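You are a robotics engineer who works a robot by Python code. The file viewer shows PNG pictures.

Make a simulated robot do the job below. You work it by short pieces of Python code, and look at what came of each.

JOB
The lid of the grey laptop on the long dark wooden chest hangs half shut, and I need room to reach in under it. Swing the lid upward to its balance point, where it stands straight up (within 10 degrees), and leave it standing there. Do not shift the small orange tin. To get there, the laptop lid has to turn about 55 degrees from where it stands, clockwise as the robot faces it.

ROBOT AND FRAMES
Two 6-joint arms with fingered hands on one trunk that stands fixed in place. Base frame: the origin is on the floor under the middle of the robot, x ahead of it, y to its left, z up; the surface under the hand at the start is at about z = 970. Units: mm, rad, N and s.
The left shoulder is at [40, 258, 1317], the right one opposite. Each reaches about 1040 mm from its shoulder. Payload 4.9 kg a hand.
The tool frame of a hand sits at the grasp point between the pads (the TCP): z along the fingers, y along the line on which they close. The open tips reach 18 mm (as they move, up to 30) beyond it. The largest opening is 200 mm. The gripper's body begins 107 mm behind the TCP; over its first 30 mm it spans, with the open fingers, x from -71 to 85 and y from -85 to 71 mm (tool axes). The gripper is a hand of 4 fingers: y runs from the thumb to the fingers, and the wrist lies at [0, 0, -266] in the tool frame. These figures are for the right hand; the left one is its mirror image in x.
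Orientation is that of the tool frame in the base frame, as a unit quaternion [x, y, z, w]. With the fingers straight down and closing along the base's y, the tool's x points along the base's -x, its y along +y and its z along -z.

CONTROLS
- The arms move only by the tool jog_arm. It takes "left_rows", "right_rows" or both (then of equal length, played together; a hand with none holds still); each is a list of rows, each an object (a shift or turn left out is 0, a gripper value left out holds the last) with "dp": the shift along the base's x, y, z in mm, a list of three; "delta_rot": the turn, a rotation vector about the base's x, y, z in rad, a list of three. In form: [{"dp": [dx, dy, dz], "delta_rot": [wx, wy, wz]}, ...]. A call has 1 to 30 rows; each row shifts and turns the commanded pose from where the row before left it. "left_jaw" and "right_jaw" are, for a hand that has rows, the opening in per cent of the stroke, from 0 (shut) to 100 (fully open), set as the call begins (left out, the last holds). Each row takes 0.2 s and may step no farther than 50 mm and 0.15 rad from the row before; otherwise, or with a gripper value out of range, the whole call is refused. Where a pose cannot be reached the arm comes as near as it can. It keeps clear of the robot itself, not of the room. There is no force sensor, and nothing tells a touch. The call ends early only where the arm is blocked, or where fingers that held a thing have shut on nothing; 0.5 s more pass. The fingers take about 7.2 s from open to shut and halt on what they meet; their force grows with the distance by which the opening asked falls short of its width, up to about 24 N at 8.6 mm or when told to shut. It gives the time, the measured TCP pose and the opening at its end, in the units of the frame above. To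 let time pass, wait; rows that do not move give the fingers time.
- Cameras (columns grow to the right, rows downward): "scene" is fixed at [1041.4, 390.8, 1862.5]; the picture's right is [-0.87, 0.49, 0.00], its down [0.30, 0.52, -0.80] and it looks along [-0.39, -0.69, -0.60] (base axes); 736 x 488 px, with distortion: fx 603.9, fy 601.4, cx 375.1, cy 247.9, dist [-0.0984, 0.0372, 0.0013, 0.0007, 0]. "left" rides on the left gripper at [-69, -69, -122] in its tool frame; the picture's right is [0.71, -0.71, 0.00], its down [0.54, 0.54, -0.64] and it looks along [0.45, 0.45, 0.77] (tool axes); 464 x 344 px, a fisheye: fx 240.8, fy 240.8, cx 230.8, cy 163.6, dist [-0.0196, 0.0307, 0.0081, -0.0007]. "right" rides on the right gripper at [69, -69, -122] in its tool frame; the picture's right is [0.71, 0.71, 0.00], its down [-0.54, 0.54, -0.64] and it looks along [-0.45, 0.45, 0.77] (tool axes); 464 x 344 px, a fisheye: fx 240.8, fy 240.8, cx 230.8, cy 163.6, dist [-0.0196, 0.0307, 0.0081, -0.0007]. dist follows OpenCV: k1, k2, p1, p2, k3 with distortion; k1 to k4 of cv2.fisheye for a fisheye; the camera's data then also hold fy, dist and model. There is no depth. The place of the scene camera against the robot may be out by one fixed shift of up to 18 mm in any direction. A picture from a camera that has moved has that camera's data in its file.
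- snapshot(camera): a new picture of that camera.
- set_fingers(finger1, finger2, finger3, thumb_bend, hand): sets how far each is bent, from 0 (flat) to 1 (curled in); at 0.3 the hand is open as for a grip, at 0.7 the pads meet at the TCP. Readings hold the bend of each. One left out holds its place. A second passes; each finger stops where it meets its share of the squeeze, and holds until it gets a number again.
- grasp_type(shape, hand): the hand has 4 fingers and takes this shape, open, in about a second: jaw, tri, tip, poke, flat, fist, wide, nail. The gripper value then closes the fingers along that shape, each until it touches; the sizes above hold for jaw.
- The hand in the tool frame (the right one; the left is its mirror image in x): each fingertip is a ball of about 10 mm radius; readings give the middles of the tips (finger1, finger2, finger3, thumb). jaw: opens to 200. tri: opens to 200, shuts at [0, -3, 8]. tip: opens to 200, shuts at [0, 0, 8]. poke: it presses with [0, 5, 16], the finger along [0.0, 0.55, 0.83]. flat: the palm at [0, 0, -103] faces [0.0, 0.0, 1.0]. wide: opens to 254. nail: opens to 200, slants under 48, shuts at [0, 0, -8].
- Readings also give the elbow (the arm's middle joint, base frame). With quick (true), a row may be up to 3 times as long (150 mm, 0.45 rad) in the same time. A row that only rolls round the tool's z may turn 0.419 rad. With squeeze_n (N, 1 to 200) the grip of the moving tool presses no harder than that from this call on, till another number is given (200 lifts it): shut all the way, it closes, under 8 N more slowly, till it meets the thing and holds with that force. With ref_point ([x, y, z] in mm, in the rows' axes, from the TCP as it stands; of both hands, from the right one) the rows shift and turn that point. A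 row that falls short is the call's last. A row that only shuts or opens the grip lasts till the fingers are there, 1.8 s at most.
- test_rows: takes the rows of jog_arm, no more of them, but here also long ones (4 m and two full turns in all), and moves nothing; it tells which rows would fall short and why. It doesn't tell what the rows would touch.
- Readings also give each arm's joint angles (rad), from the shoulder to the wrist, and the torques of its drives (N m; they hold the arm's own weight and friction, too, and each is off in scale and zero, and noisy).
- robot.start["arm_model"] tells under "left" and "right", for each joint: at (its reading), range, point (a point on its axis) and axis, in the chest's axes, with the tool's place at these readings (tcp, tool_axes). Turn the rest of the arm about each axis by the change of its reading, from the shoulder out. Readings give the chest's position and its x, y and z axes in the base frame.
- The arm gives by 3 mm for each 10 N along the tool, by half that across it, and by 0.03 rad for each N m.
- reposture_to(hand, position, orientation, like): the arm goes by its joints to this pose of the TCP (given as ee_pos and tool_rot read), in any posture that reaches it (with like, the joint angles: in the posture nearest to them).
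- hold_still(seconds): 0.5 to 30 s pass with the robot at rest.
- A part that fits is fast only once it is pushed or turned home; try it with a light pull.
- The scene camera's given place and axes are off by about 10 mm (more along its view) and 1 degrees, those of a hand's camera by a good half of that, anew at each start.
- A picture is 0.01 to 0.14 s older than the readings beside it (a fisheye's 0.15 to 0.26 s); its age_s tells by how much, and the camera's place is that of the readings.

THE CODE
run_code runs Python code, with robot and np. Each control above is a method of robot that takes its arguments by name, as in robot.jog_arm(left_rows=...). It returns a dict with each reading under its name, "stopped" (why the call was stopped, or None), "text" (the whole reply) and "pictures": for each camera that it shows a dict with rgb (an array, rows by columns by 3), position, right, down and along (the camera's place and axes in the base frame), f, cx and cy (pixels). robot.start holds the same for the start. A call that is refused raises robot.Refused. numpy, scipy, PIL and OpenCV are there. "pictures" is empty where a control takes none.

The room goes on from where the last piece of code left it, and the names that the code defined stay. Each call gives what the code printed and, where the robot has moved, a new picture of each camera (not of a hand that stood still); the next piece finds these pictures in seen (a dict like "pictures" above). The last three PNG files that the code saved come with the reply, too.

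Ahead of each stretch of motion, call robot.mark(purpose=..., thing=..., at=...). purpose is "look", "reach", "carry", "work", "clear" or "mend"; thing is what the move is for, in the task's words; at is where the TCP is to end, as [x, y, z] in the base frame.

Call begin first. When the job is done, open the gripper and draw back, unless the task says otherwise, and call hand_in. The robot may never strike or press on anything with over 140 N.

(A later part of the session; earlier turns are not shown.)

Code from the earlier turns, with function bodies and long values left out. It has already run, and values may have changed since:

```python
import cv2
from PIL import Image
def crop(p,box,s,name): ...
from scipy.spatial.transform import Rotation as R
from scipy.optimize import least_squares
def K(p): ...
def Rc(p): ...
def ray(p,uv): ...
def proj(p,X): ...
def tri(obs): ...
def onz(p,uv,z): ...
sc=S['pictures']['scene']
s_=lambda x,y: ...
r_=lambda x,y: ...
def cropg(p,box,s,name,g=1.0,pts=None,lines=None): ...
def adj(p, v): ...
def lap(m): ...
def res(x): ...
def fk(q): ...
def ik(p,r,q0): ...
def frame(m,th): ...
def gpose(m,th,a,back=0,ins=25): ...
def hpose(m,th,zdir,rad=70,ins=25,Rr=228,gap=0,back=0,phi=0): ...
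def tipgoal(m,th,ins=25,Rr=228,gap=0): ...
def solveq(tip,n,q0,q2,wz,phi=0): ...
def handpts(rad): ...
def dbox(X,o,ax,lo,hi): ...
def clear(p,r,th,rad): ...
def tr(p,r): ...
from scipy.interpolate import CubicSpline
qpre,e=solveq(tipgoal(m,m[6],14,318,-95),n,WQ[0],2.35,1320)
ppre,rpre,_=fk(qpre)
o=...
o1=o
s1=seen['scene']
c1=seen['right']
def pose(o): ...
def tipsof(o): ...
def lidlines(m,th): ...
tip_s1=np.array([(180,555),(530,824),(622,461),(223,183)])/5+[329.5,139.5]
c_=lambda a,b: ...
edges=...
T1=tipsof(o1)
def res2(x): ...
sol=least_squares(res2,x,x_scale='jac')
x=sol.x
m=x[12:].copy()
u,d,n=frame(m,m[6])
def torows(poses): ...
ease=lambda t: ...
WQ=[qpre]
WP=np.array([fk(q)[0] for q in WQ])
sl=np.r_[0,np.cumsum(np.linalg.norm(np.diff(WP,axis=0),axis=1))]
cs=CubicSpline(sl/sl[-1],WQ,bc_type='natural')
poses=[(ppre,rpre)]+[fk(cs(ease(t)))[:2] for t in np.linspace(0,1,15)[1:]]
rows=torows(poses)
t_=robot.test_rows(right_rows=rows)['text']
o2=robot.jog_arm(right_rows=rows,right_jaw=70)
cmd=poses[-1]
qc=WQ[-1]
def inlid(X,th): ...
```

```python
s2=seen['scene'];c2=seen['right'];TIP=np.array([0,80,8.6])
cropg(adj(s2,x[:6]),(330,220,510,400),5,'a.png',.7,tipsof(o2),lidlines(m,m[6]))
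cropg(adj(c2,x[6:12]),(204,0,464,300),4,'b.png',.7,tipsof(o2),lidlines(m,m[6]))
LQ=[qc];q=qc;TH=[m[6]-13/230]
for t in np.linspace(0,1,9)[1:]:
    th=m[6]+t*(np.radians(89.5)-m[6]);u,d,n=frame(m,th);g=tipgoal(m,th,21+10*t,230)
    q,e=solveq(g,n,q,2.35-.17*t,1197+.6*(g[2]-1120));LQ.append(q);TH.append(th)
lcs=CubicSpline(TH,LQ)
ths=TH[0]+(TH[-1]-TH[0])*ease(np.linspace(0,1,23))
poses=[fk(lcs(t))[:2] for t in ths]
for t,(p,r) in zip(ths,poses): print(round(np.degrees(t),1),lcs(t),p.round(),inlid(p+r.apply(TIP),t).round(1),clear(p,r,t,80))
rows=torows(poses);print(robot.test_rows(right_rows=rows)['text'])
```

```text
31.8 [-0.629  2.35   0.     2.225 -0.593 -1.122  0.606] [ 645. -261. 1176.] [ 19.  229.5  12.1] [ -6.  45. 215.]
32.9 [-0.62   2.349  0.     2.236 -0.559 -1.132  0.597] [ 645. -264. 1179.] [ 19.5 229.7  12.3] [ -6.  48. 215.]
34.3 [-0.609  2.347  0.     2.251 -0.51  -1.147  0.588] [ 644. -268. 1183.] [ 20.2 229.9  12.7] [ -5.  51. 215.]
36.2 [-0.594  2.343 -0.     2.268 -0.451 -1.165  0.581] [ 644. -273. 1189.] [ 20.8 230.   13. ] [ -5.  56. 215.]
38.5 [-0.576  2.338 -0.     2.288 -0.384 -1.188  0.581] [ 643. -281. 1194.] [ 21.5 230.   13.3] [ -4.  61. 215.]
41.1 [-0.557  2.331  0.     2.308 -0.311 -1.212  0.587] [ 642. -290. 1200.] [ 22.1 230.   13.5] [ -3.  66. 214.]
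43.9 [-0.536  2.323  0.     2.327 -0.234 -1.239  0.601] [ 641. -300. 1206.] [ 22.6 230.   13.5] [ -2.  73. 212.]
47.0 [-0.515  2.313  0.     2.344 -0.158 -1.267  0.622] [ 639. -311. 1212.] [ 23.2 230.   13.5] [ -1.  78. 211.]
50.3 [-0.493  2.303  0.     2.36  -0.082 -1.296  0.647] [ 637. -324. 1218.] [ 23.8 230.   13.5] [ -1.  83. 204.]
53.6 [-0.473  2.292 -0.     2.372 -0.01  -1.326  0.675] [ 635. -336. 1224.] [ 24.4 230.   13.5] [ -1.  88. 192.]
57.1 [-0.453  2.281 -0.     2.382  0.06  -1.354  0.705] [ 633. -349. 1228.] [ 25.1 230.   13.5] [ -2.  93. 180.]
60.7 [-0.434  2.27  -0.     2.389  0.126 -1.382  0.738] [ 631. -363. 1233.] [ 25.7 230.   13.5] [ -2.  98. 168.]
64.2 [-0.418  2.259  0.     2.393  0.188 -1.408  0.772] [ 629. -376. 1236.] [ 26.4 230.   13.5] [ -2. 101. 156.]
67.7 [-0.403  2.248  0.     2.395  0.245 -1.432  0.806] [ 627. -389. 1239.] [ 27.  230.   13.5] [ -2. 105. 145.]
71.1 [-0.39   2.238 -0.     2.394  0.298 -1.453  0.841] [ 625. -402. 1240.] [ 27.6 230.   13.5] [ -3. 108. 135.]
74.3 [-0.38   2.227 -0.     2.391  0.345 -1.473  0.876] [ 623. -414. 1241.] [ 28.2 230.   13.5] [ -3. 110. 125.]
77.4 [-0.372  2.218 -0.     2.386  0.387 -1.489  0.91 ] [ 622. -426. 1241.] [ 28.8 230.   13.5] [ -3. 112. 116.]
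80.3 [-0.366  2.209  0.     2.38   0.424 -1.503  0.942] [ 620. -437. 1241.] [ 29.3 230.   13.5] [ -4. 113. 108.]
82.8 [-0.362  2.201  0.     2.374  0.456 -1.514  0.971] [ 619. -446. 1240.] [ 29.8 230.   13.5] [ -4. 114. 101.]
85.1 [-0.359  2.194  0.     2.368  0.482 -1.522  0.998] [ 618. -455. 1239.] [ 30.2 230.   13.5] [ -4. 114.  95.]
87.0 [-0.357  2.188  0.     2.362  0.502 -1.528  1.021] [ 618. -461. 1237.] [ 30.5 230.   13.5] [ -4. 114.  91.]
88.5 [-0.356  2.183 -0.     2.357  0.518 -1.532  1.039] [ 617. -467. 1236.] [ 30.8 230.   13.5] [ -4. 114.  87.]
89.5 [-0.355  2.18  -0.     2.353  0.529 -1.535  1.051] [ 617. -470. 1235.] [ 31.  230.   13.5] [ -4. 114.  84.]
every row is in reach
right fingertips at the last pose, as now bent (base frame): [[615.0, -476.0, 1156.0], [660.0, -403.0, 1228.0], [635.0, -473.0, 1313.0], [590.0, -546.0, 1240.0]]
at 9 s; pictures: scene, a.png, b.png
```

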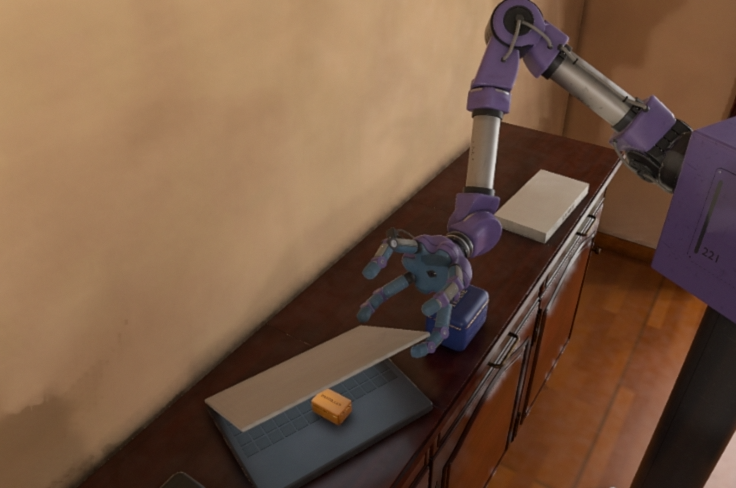

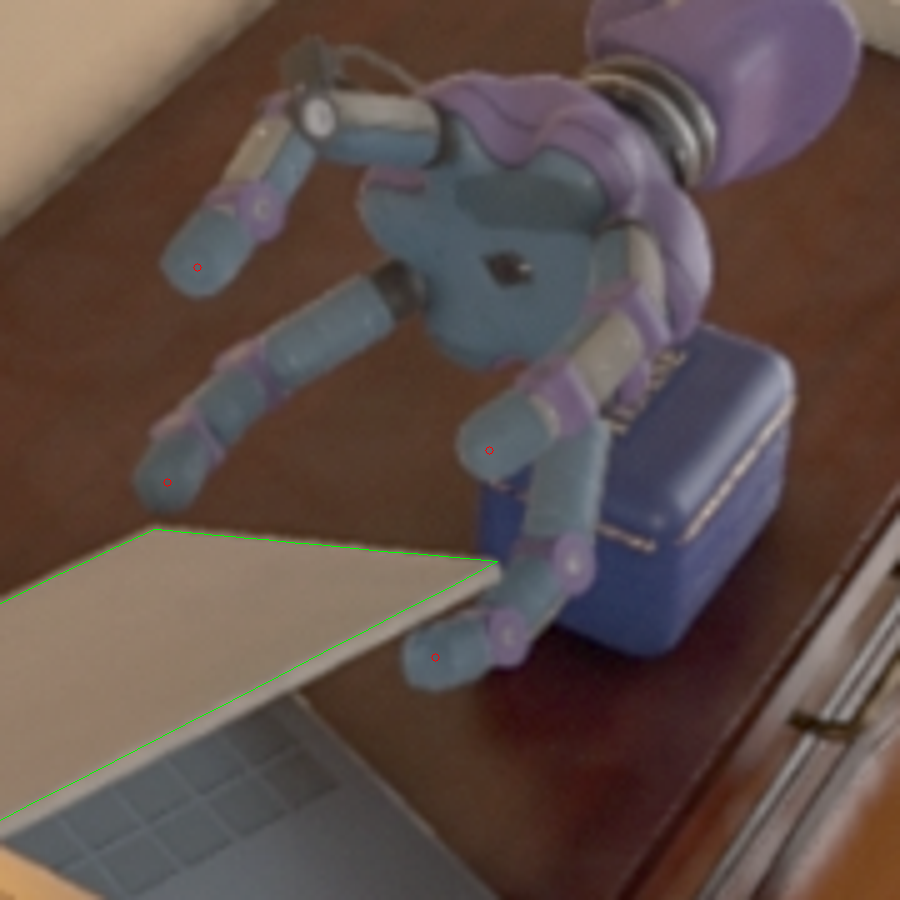

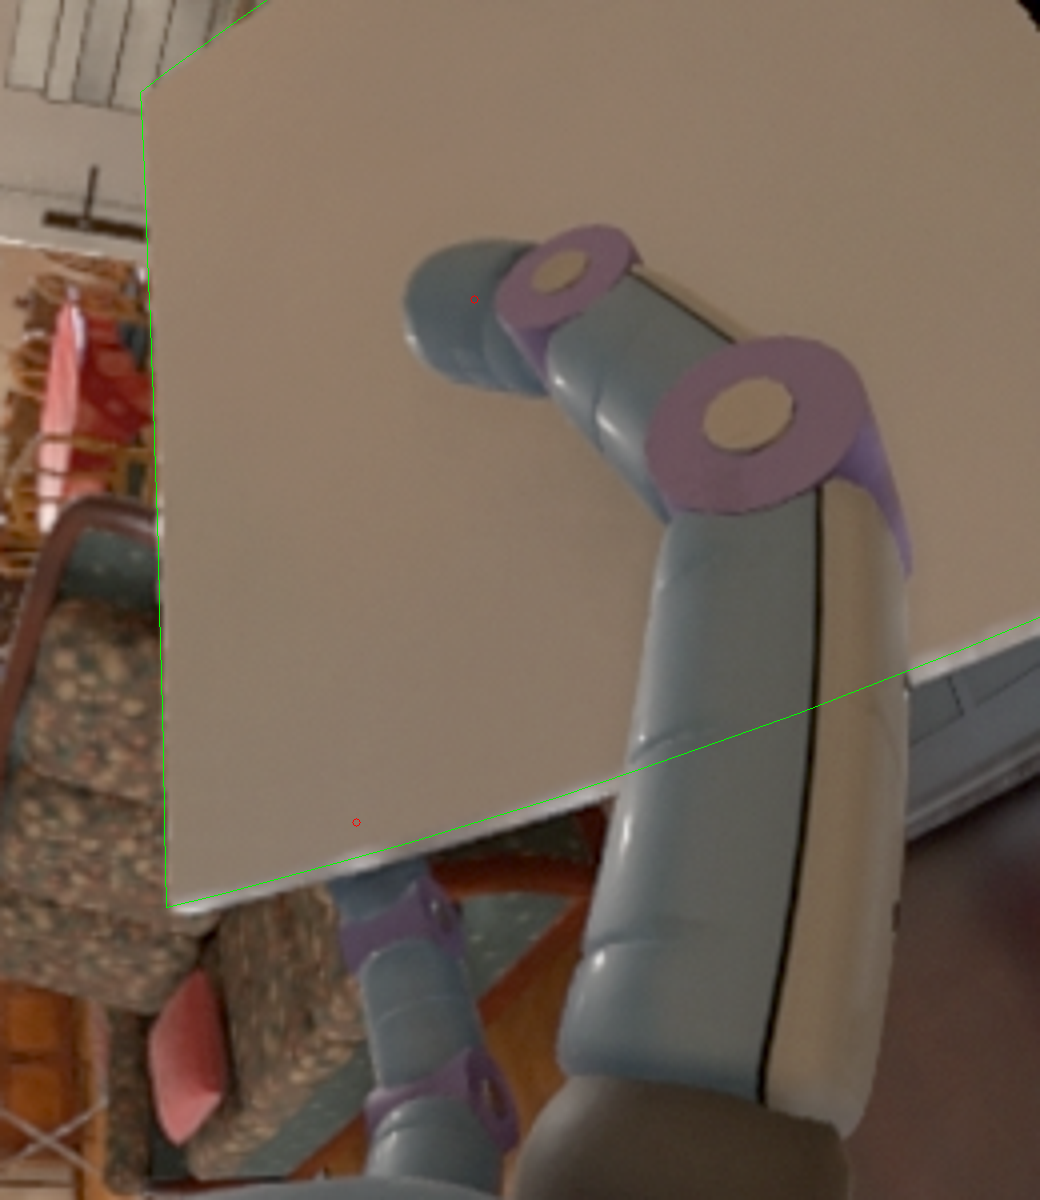

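```python
robot.mark(purpose='work',thing='laptop lid',at=[float(v) for v in poses[-1][0]])
o3=robot.jog_arm(right_rows=rows[:7]);cmd=poses[7]
def rep(o): print({k:v for k,v in o.items() if k.startswith('right') or k in('stopped','time_s')})
rep(o3);print(inlid(tipsof(o3),ths[7]))
s3=robot.snapshot(camera='scene')['pictures']['scene']
cropg(adj(s3,x[:6]),(180,200,520,488),4,'a.png',.7,tipsof(o3),lidlines(m,ths[7]))
def shift(a,b,box):
    g=lambda p:cv2.cvtColor(p['rgb'],cv2.COLOR_RGB2GRAY).astype(np.float32)
    x0,y0,x1,y1=box;W=np.array([[1,0,x0],[0,1,y0]],np.float32)
    cc,W=cv2.findTransformECC(g(a)[y0:y1,x0:x1],g(b),W,cv2.MOTION_TRANSLATION)
    return round(cc,3),W[:,2]-[x0,y0]
print('tin',shift(sc,s3,(314,400,358,430)),'base corner',shift(sc,s3,(405,390,438,420)))
```

```text
{'stopped': None, 'time_s': 10.8, 'right_ee_pos': [638.3, -308.5, 1211.0], 'right_tool_rot': [-0.306, 0.648, -0.214, 0.664], 'right_grip_width': 141.0, 'right_shape': 'jaw', 'right_bend': [0.42, 0.42, 0.42, 0.42], 'right_fingertips': [[79.2, -0.3, 8.7], [-0.2, 78.7, 8.5], [-78.6, 0.7, 9.1], [0.4, -80.2, 9.3]], 'right_joint angles': [-0.518, 2.32, 0.0, 2.346, -0.155, -1.272, 0.627], 'right_joint torques': [18.78, 10.28, -0.83, -5.49, -0.57, -2.75, -0.3], 'right_elbow': [192.7, -532.5, 1521.0], "right joints allow a turn about the tool's z of": [2.269, -3.665]}
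[[  27.593  151.854  -63.859]
 [  22.842  231.003   15.25 ]
 [  26.543  309.648  -62.417]
 [  31.384  230.905 -143.423]]
tin (0.997, array([0.355, 0.023])) base corner (0.991, array([-0.034,  0.261]))
at 11 s; pictures: scene, right, a.png
```

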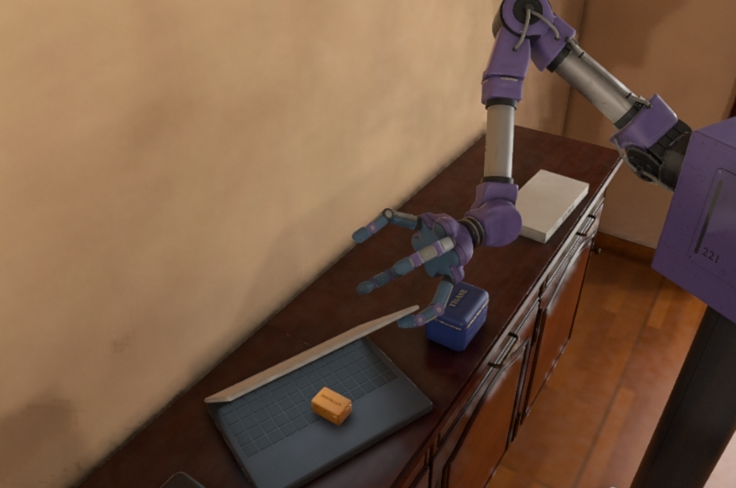

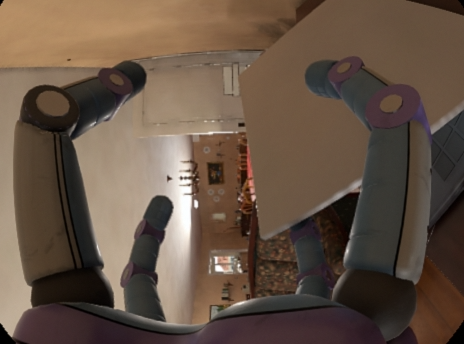

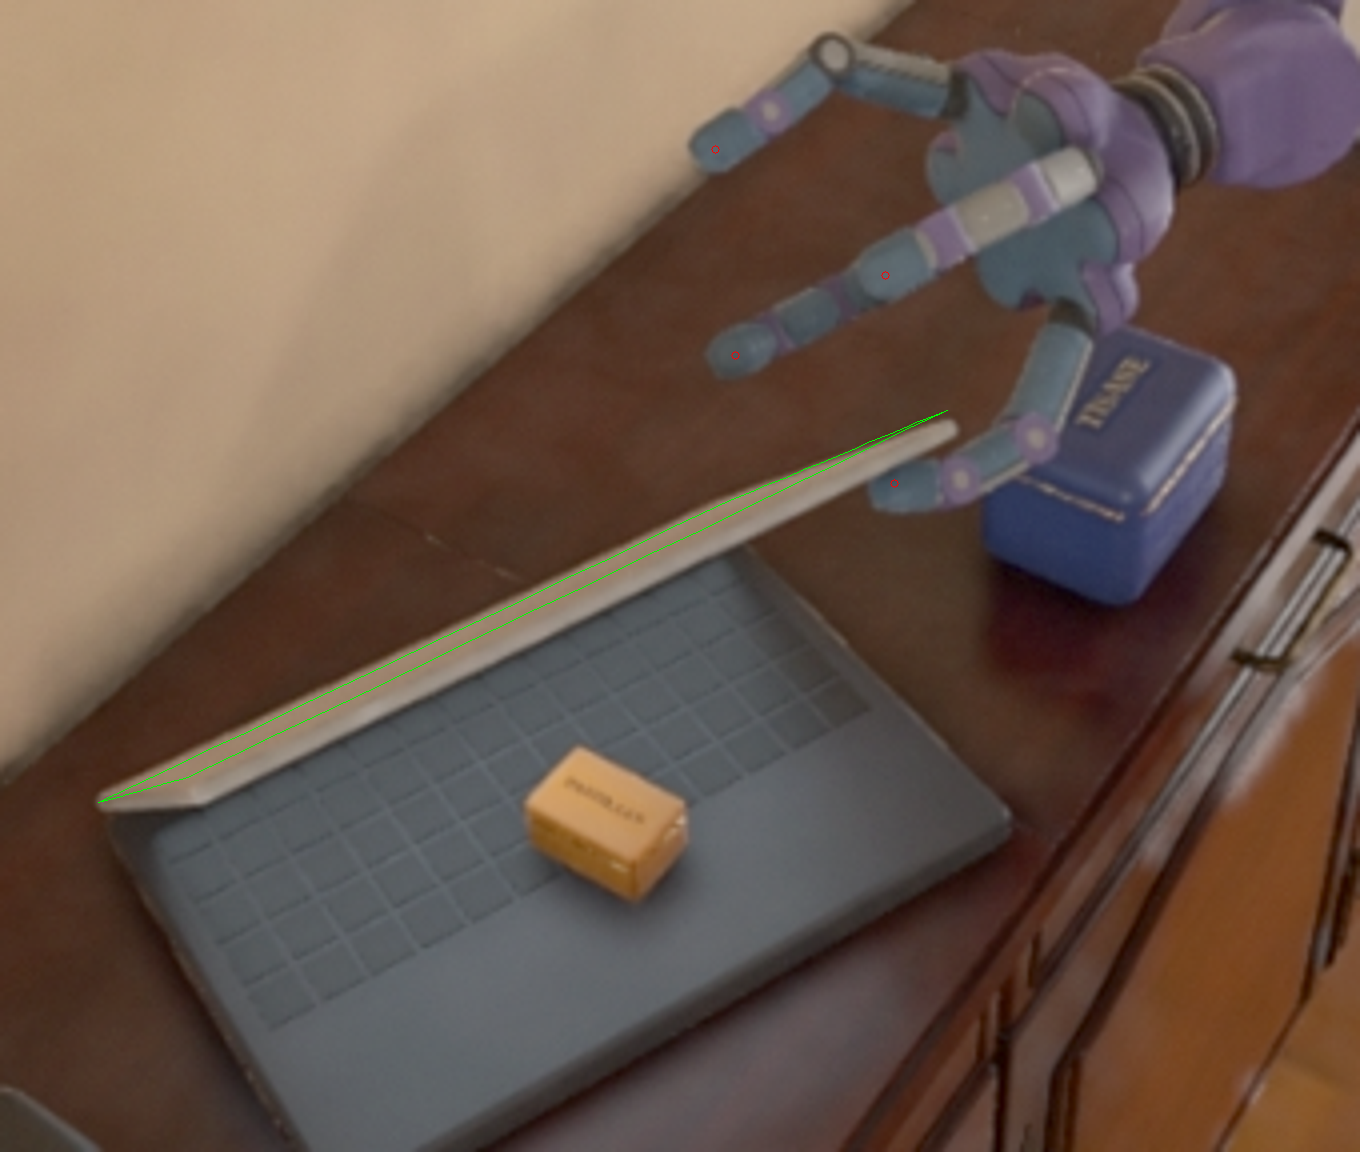

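```python
ths2=ths[7]+(np.radians(90.2)-ths[7])*ease(np.linspace(0,1,17))
poses2=[fk(lcs(t))[:2] for t in ths2]
robot.mark(purpose='work',thing='laptop lid',at=[float(v) for v in poses2[-1][0]])
o4=robot.jog_arm(right_rows=torows(poses2));cmd=poses2[-1];qc=lcs(ths2[-1])
rep(o4);print(inlid(tipsof(o4),np.pi/2))
s4=robot.snapshot(camera='scene')['pictures']['scene'];c4=robot.snapshot(camera='right')['pictures']['right']
cropg(adj(s4,x[:6]),(110,150,520,488),3,'a.png',.7,tipsof(o4),lidlines(m,np.pi/2))
cropg(adj(c4,x[6:12]),(0,0,464,344),3,'b.png',.7,tipsof(o4),lidlines(m,np.pi/2))
print('tin',shift(sc,s4,(314,400,358,430)),'base corner',shift(sc,s4,(405,390,438,420)))
```

```text
{'stopped': None, 'time_s': 14.5, 'right_ee_pos': [616.1, -472.5, 1235.1], 'right_tool_rot': [0.149, 0.727, -0.173, 0.648], 'right_grip_width': 140.3, 'right_shape': 'jaw', 'right_bend': [0.42, 0.42, 0.42, 0.42], 'right_fingertips': [[79.2, -0.3, 8.7], [-0.2, 80.1, 7.9], [-78.6, 0.7, 9.1], [0.4, -80.2, 9.3]], 'right_joint angles': [-0.351, 2.169, 0.0, 2.354, 0.531, -1.538, 1.052], 'right_joint torques': [14.02, 14.75, -0.75, -4.44, -0.53, -1.78, -0.38], 'right_elbow': [143.0, -566.6, 1502.1], "right joints allow a turn about the tool's z of": [1.92, -4.014]}
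[[ -20.314  156.981  -55.086]
 [  29.861  231.225   13.757]
 [  -1.074  313.607  -54.862]
 [ -51.97   239.85  -123.821]]
tin (0.985, array([1.364, 0.764])) base corner (0.978, array([-0.036,  0.253]))
at 15 s; pictures: scene, right, a.png, b.png
```

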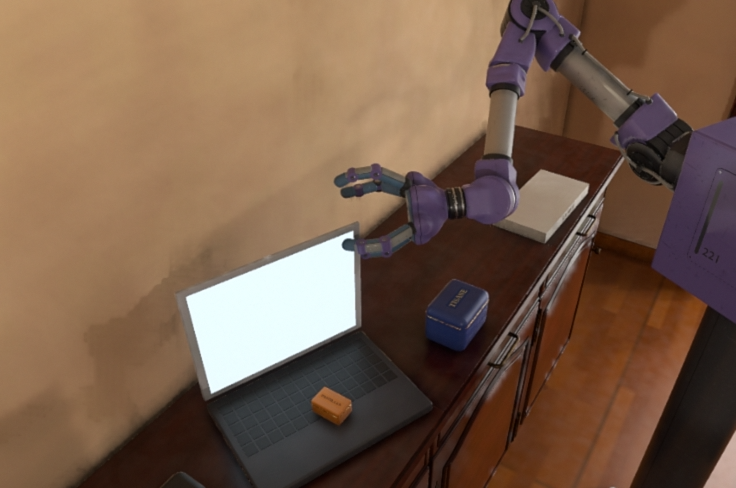

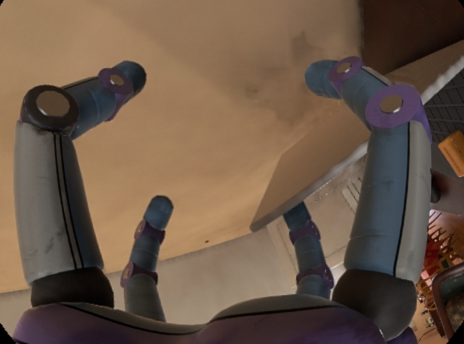

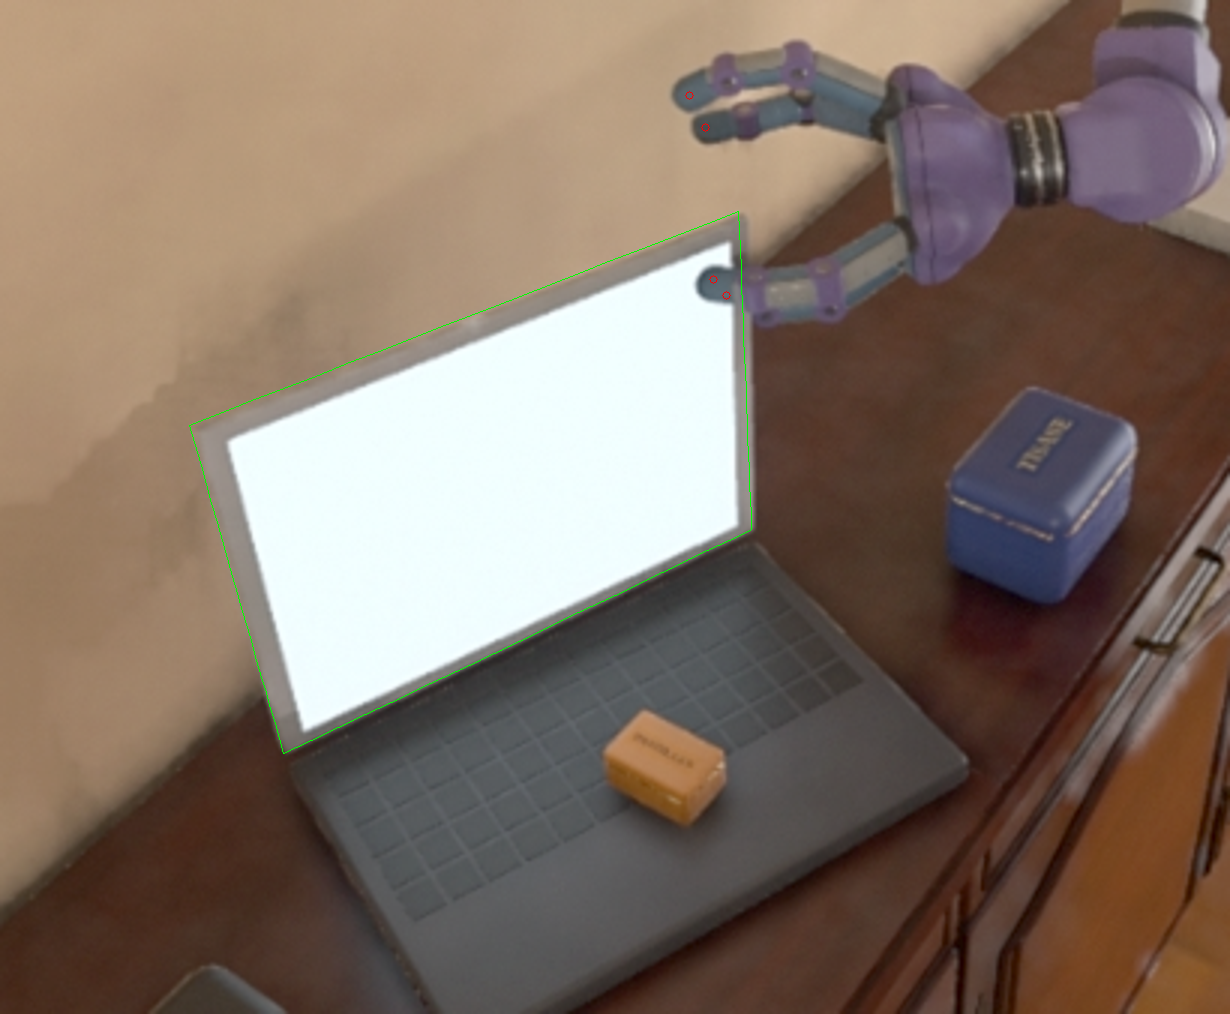

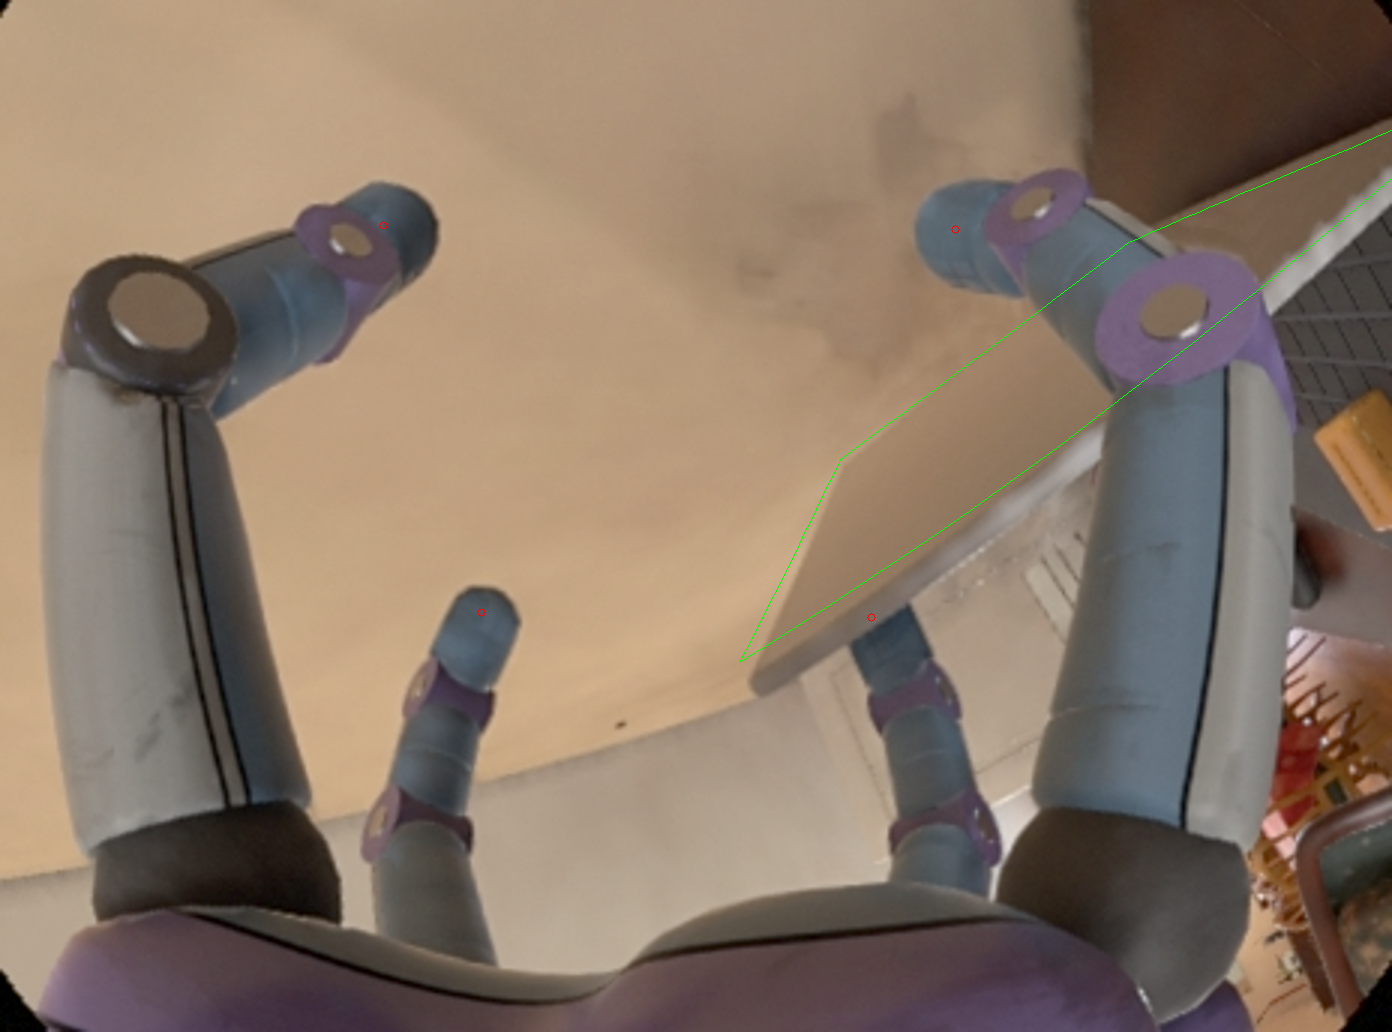

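```python
def handpts(rad):
    P=[];k=(110-rad)/30
    chain=np.array([[55,-112],[92-3*k,-58+2*k],[104-18*k,-20+2*k],[rad,8.5]])
    for e in ([1,0],[0,1],[-1,0],[0,-1]):
        for a,b in zip(chain[:-1],chain[1:]):
            for c in np.linspace(a,b,5): P.append([e[0]*c[0],e[1]*c[0],c[1],10])
    for a in np.linspace(0,2*np.pi,12,endpoint=False): P.append([52*np.cos(a),52*np.sin(a),-130,25])
    return np.array(P+[[69,-69,-122,25],[0,0,-180,45],[0,0,-225,55],[0,0,-266,65]])
u,d,n=frame(m,np.pi/2)
Bz=np.array([0*u,22*n-18*u+8*d,28*n-40*u+70*d,28*n-55*u+190*d]);q=qc;poses3=[]
for t in ease(np.linspace(0,1,13)):
    p=cmd[0]+np.array([(1-t)**3,3*t*(1-t)**2,3*t*t*(1-t),t**3])@Bz
    r=R.from_rotvec(-.35*t*t*np.array([.45,.89,0])+np.array([0,0,-.03*t]))*cmd[1]
    q,e=ik(p,r,q);poses3.append((p,r));print(p.round(),q,round(e,1),clear(p,r,np.pi/2,80),clear(p,r,np.pi/2,110))
rows3=torows(poses3);print(robot.test_rows(right_rows=rows3)['text'])
```

```text
[ 617. -473. 1234.] [-0.355  2.178 -0.     2.35   0.536 -1.536  1.06 ] 0.0 [ -1. 114.  89.] [ 25. 114.  71.]
[ 614. -471. 1236.] [-0.351  2.184  0.     2.359  0.545 -1.546  1.068] 0.0 [  2. 115.  92.] [ 27. 115.  74.]
[ 611. -467. 1238.] [-0.344  2.191  0.     2.373  0.56  -1.563  1.076] 0.0 [  5. 116.  97.] [ 31. 114.  79.]
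[ 606. -463. 1244.] [-0.329  2.193  0.     2.392  0.575 -1.585  1.081] 0.0 [ 10. 118. 103.] [ 35. 114.  85.]
[ 600. -459. 1254.] [-0.305  2.185  0.     2.413  0.589 -1.614  1.076] 0.0 [ 14. 122. 109.] [ 39. 118.  91.]
[ 593. -456. 1268.] [-0.27   2.162  0.     2.437  0.599 -1.647  1.058] 0.0 [ 18. 130. 115.] [ 43. 127.  97.]
[ 586. -453. 1287.] [-0.224  2.124  0.     2.46   0.601 -1.681  1.023] 0.0 [ 30. 143. 121.] [ 46. 140. 103.]
[ 580. -451. 1311.] [-0.169  2.07  -0.     2.481  0.594 -1.713  0.97 ] 0.0 [ 47. 162. 126.] [ 48. 158. 108.]
[ 574. -450. 1337.] [-0.108  2.007 -0.     2.497  0.578 -1.737  0.902] 0.0 [ 49. 182. 130.] [ 50. 180. 113.]
[ 568. -450. 1364.] [-0.047  1.948 -0.     2.506  0.556 -1.751  0.832] 0.0 [ 58. 203. 133.] [ 52. 203. 116.]
[ 564. -450. 1389.] [ 0.007  1.906 -0.     2.51   0.535 -1.755  0.776] 0.0 [ 74. 219. 136.] [ 58. 219. 119.]
[ 561. -450. 1411.] [ 0.046  1.889  0.     2.509  0.519 -1.754  0.745] 0.0 [ 90. 230. 137.] [ 70. 230. 120.]
[ 559. -450. 1424.] [ 0.069  1.889  0.     2.506  0.511 -1.751  0.734] 0.0 [101. 236. 138.] [ 80. 236. 121.]
every row is in reach
right fingertips at the last pose, as now bent (base frame): [[582.0, -467.0, 1350.0], [605.0, -384.0, 1422.0], [553.0, -441.0, 1503.0], [528.0, -524.0, 1431.0]]
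at 15 s; pictures: scene
```

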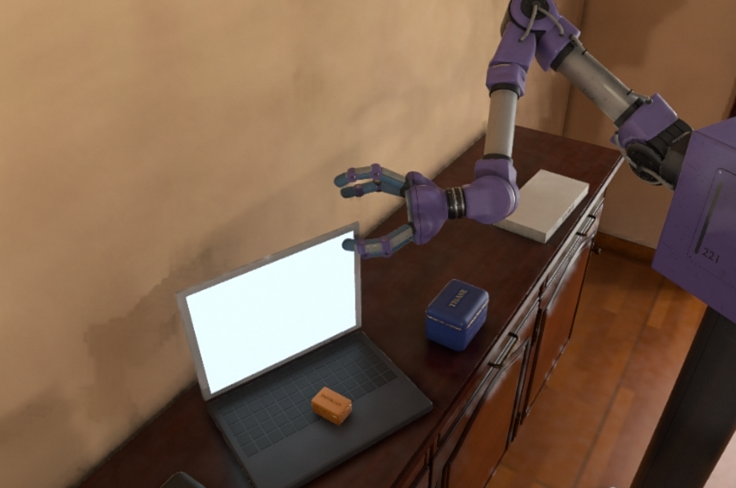

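```python
Bz=np.array([0*u,20*n-15*u+8*d,24*n-30*u+80*d,20*n-42*u+240*d]);q=qc;poses3=[];QQ=[];CC=[]
for t in ease(np.linspace(0,1,14)):
    p=cmd[0]+np.array([(1-t)**3,3*t*(1-t)**2,3*t*t*(1-t),t**3])@Bz
    r=R.from_rotvec(-.35*t*t*np.array([.45,.89,0])+np.array([0,0,-.03*t]))*cmd[1]
    q,e=ik(p,r,q);poses3.append((p,r));QQ.append(q);CC.append(clear(p,r,np.pi/2,110))
print(np.min(QQ,0),np.max(QQ,0),np.min(CC,0),CC[-1])
rows3=torows(poses3);assert 'every row is in reach' in robot.test_rows(right_rows=rows3)['text'] and np.min(CC)>20
robot.mark(purpose='clear',thing='laptop lid',at=[float(v) for v in poses3[-1][0]])
o5=robot.jog_arm(right_rows=rows3,right_jaw=100);rep(o5)
import time;time.sleep(2)
s5=robot.snapshot(camera='scene')['pictures']['scene']
cropg(adj(s5,x[:6]),(150,200,500,488),4,'a.png',.7,None,lidlines(m,np.pi/2))
Image.fromarray(np.hstack([cv2.resize(s['rgb'][375:440,295:370],None,fx=8,fy=8,interpolation=cv2.INTER_CUBIC) for s in (sc,s5)])).save('b.png')
print('lid since release',shift(s4,s5,(170,275,220,320)))
```

```text
[-0.355  2.102 -0.     2.35   0.536 -1.661  0.856] [ 0.13   2.201  0.     2.465  0.639 -1.536  1.082] [ 25. 114.  71.] [119. 285. 109.]
{'stopped': None, 'time_s': 17.6, 'right_ee_pos': [573.4, -455.2, 1473.6], 'right_tool_rot': [0.134, 0.603, -0.214, 0.757], 'right_grip_width': 199.0, 'right_shape': 'jaw', 'right_bend': [0.3, 0.3, 0.3, 0.29], 'right_fingertips': [[109.1, 0.0, 7.7], [-0.1, 110.1, 8.1], [-109.4, 0.4, 7.6], [0.2, -110.1, 7.9]], 'right_joint angles': [0.131, 2.194, 0.0, 2.436, 0.649, -1.6, 0.867], 'right_joint torques': [9.72, 14.18, -0.73, -6.45, -1.45, -1.32, -0.3], 'right_elbow': [41.2, -562.1, 1539.0], "right joints allow a turn about the tool's z of": [2.094, -3.84]}
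lid since release (0.996, array([ 0.141, -0.014]))
at 18 s; pictures: scene, right, a.png, b.png
```

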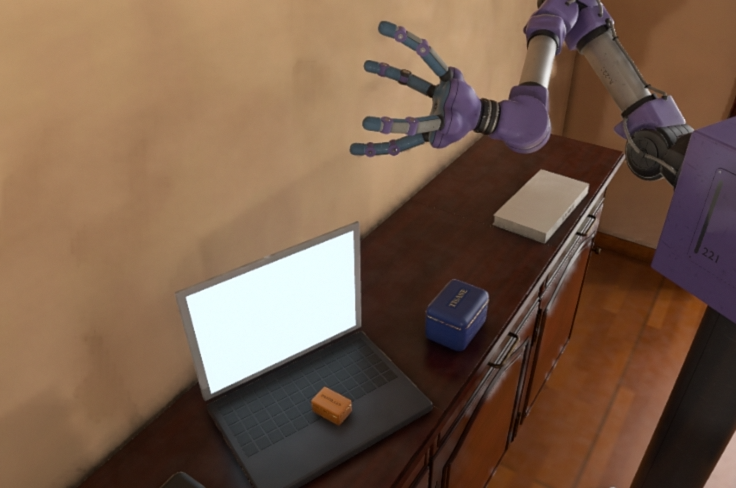

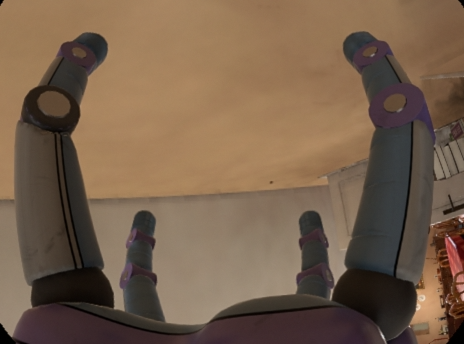

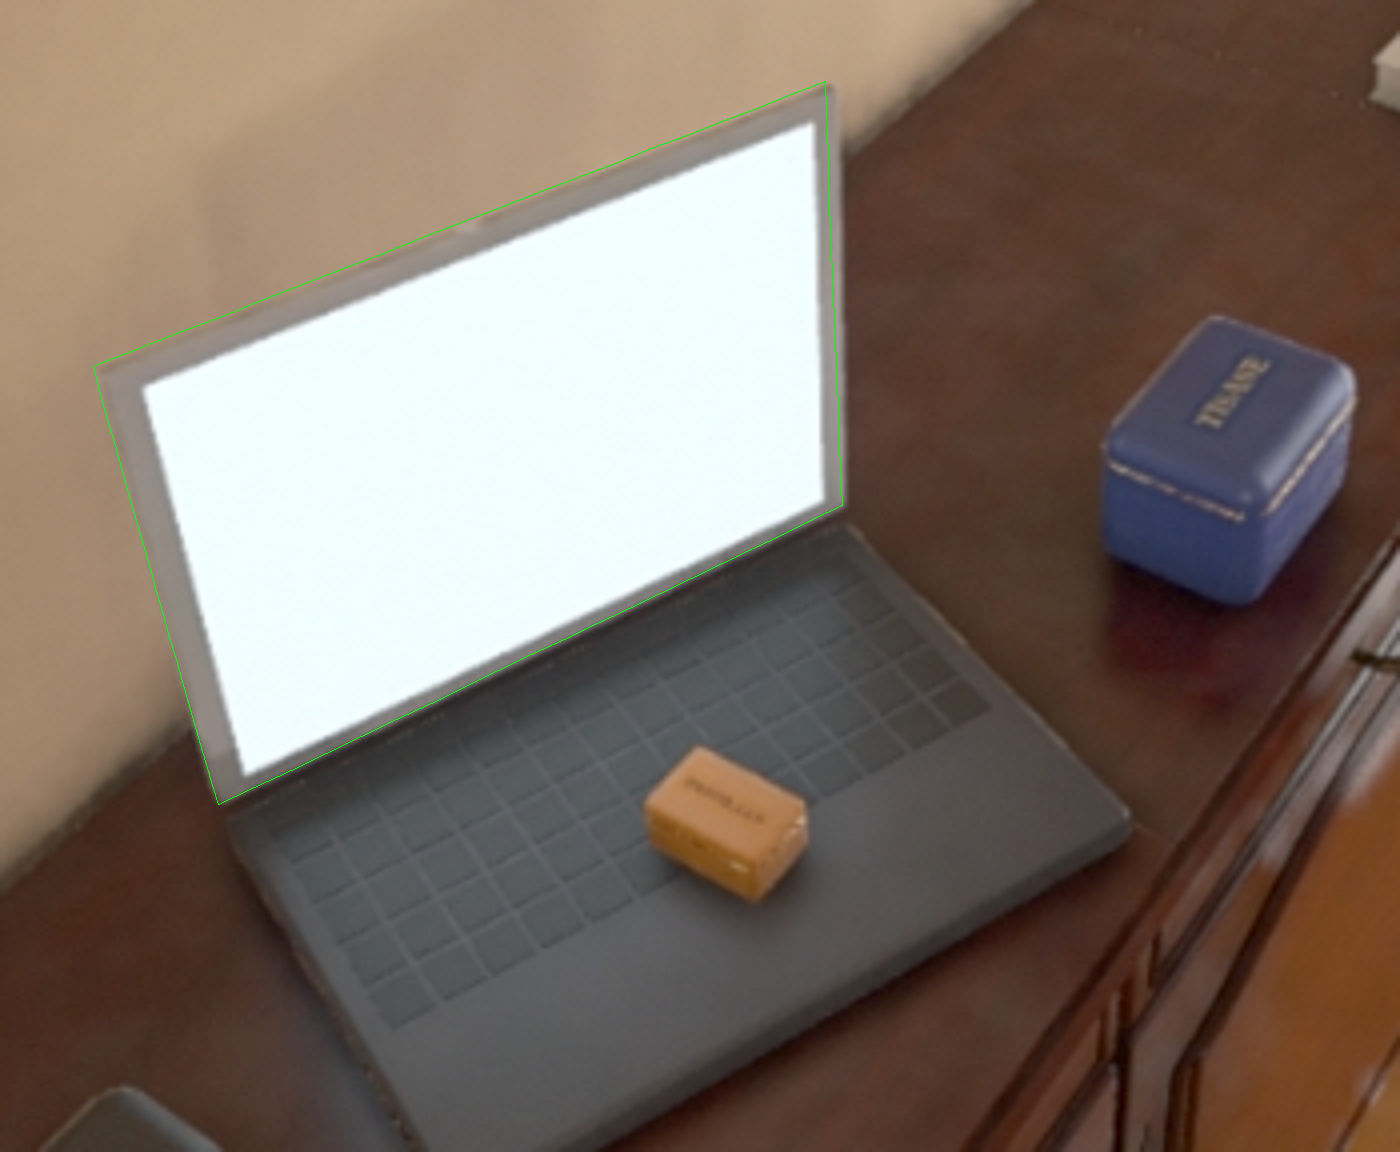

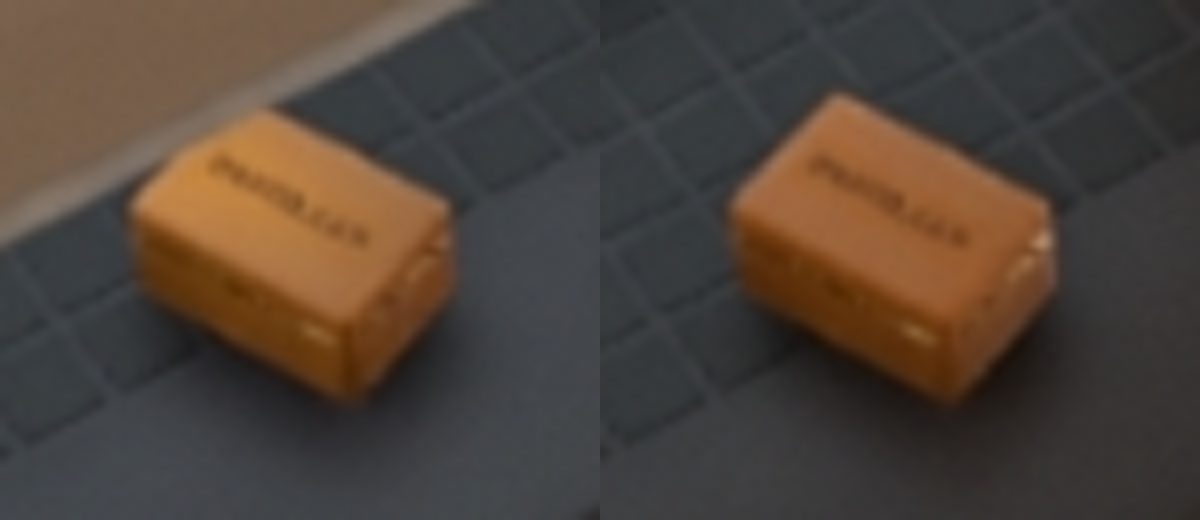

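Request:
hand_in()

```text
Handed in.
```

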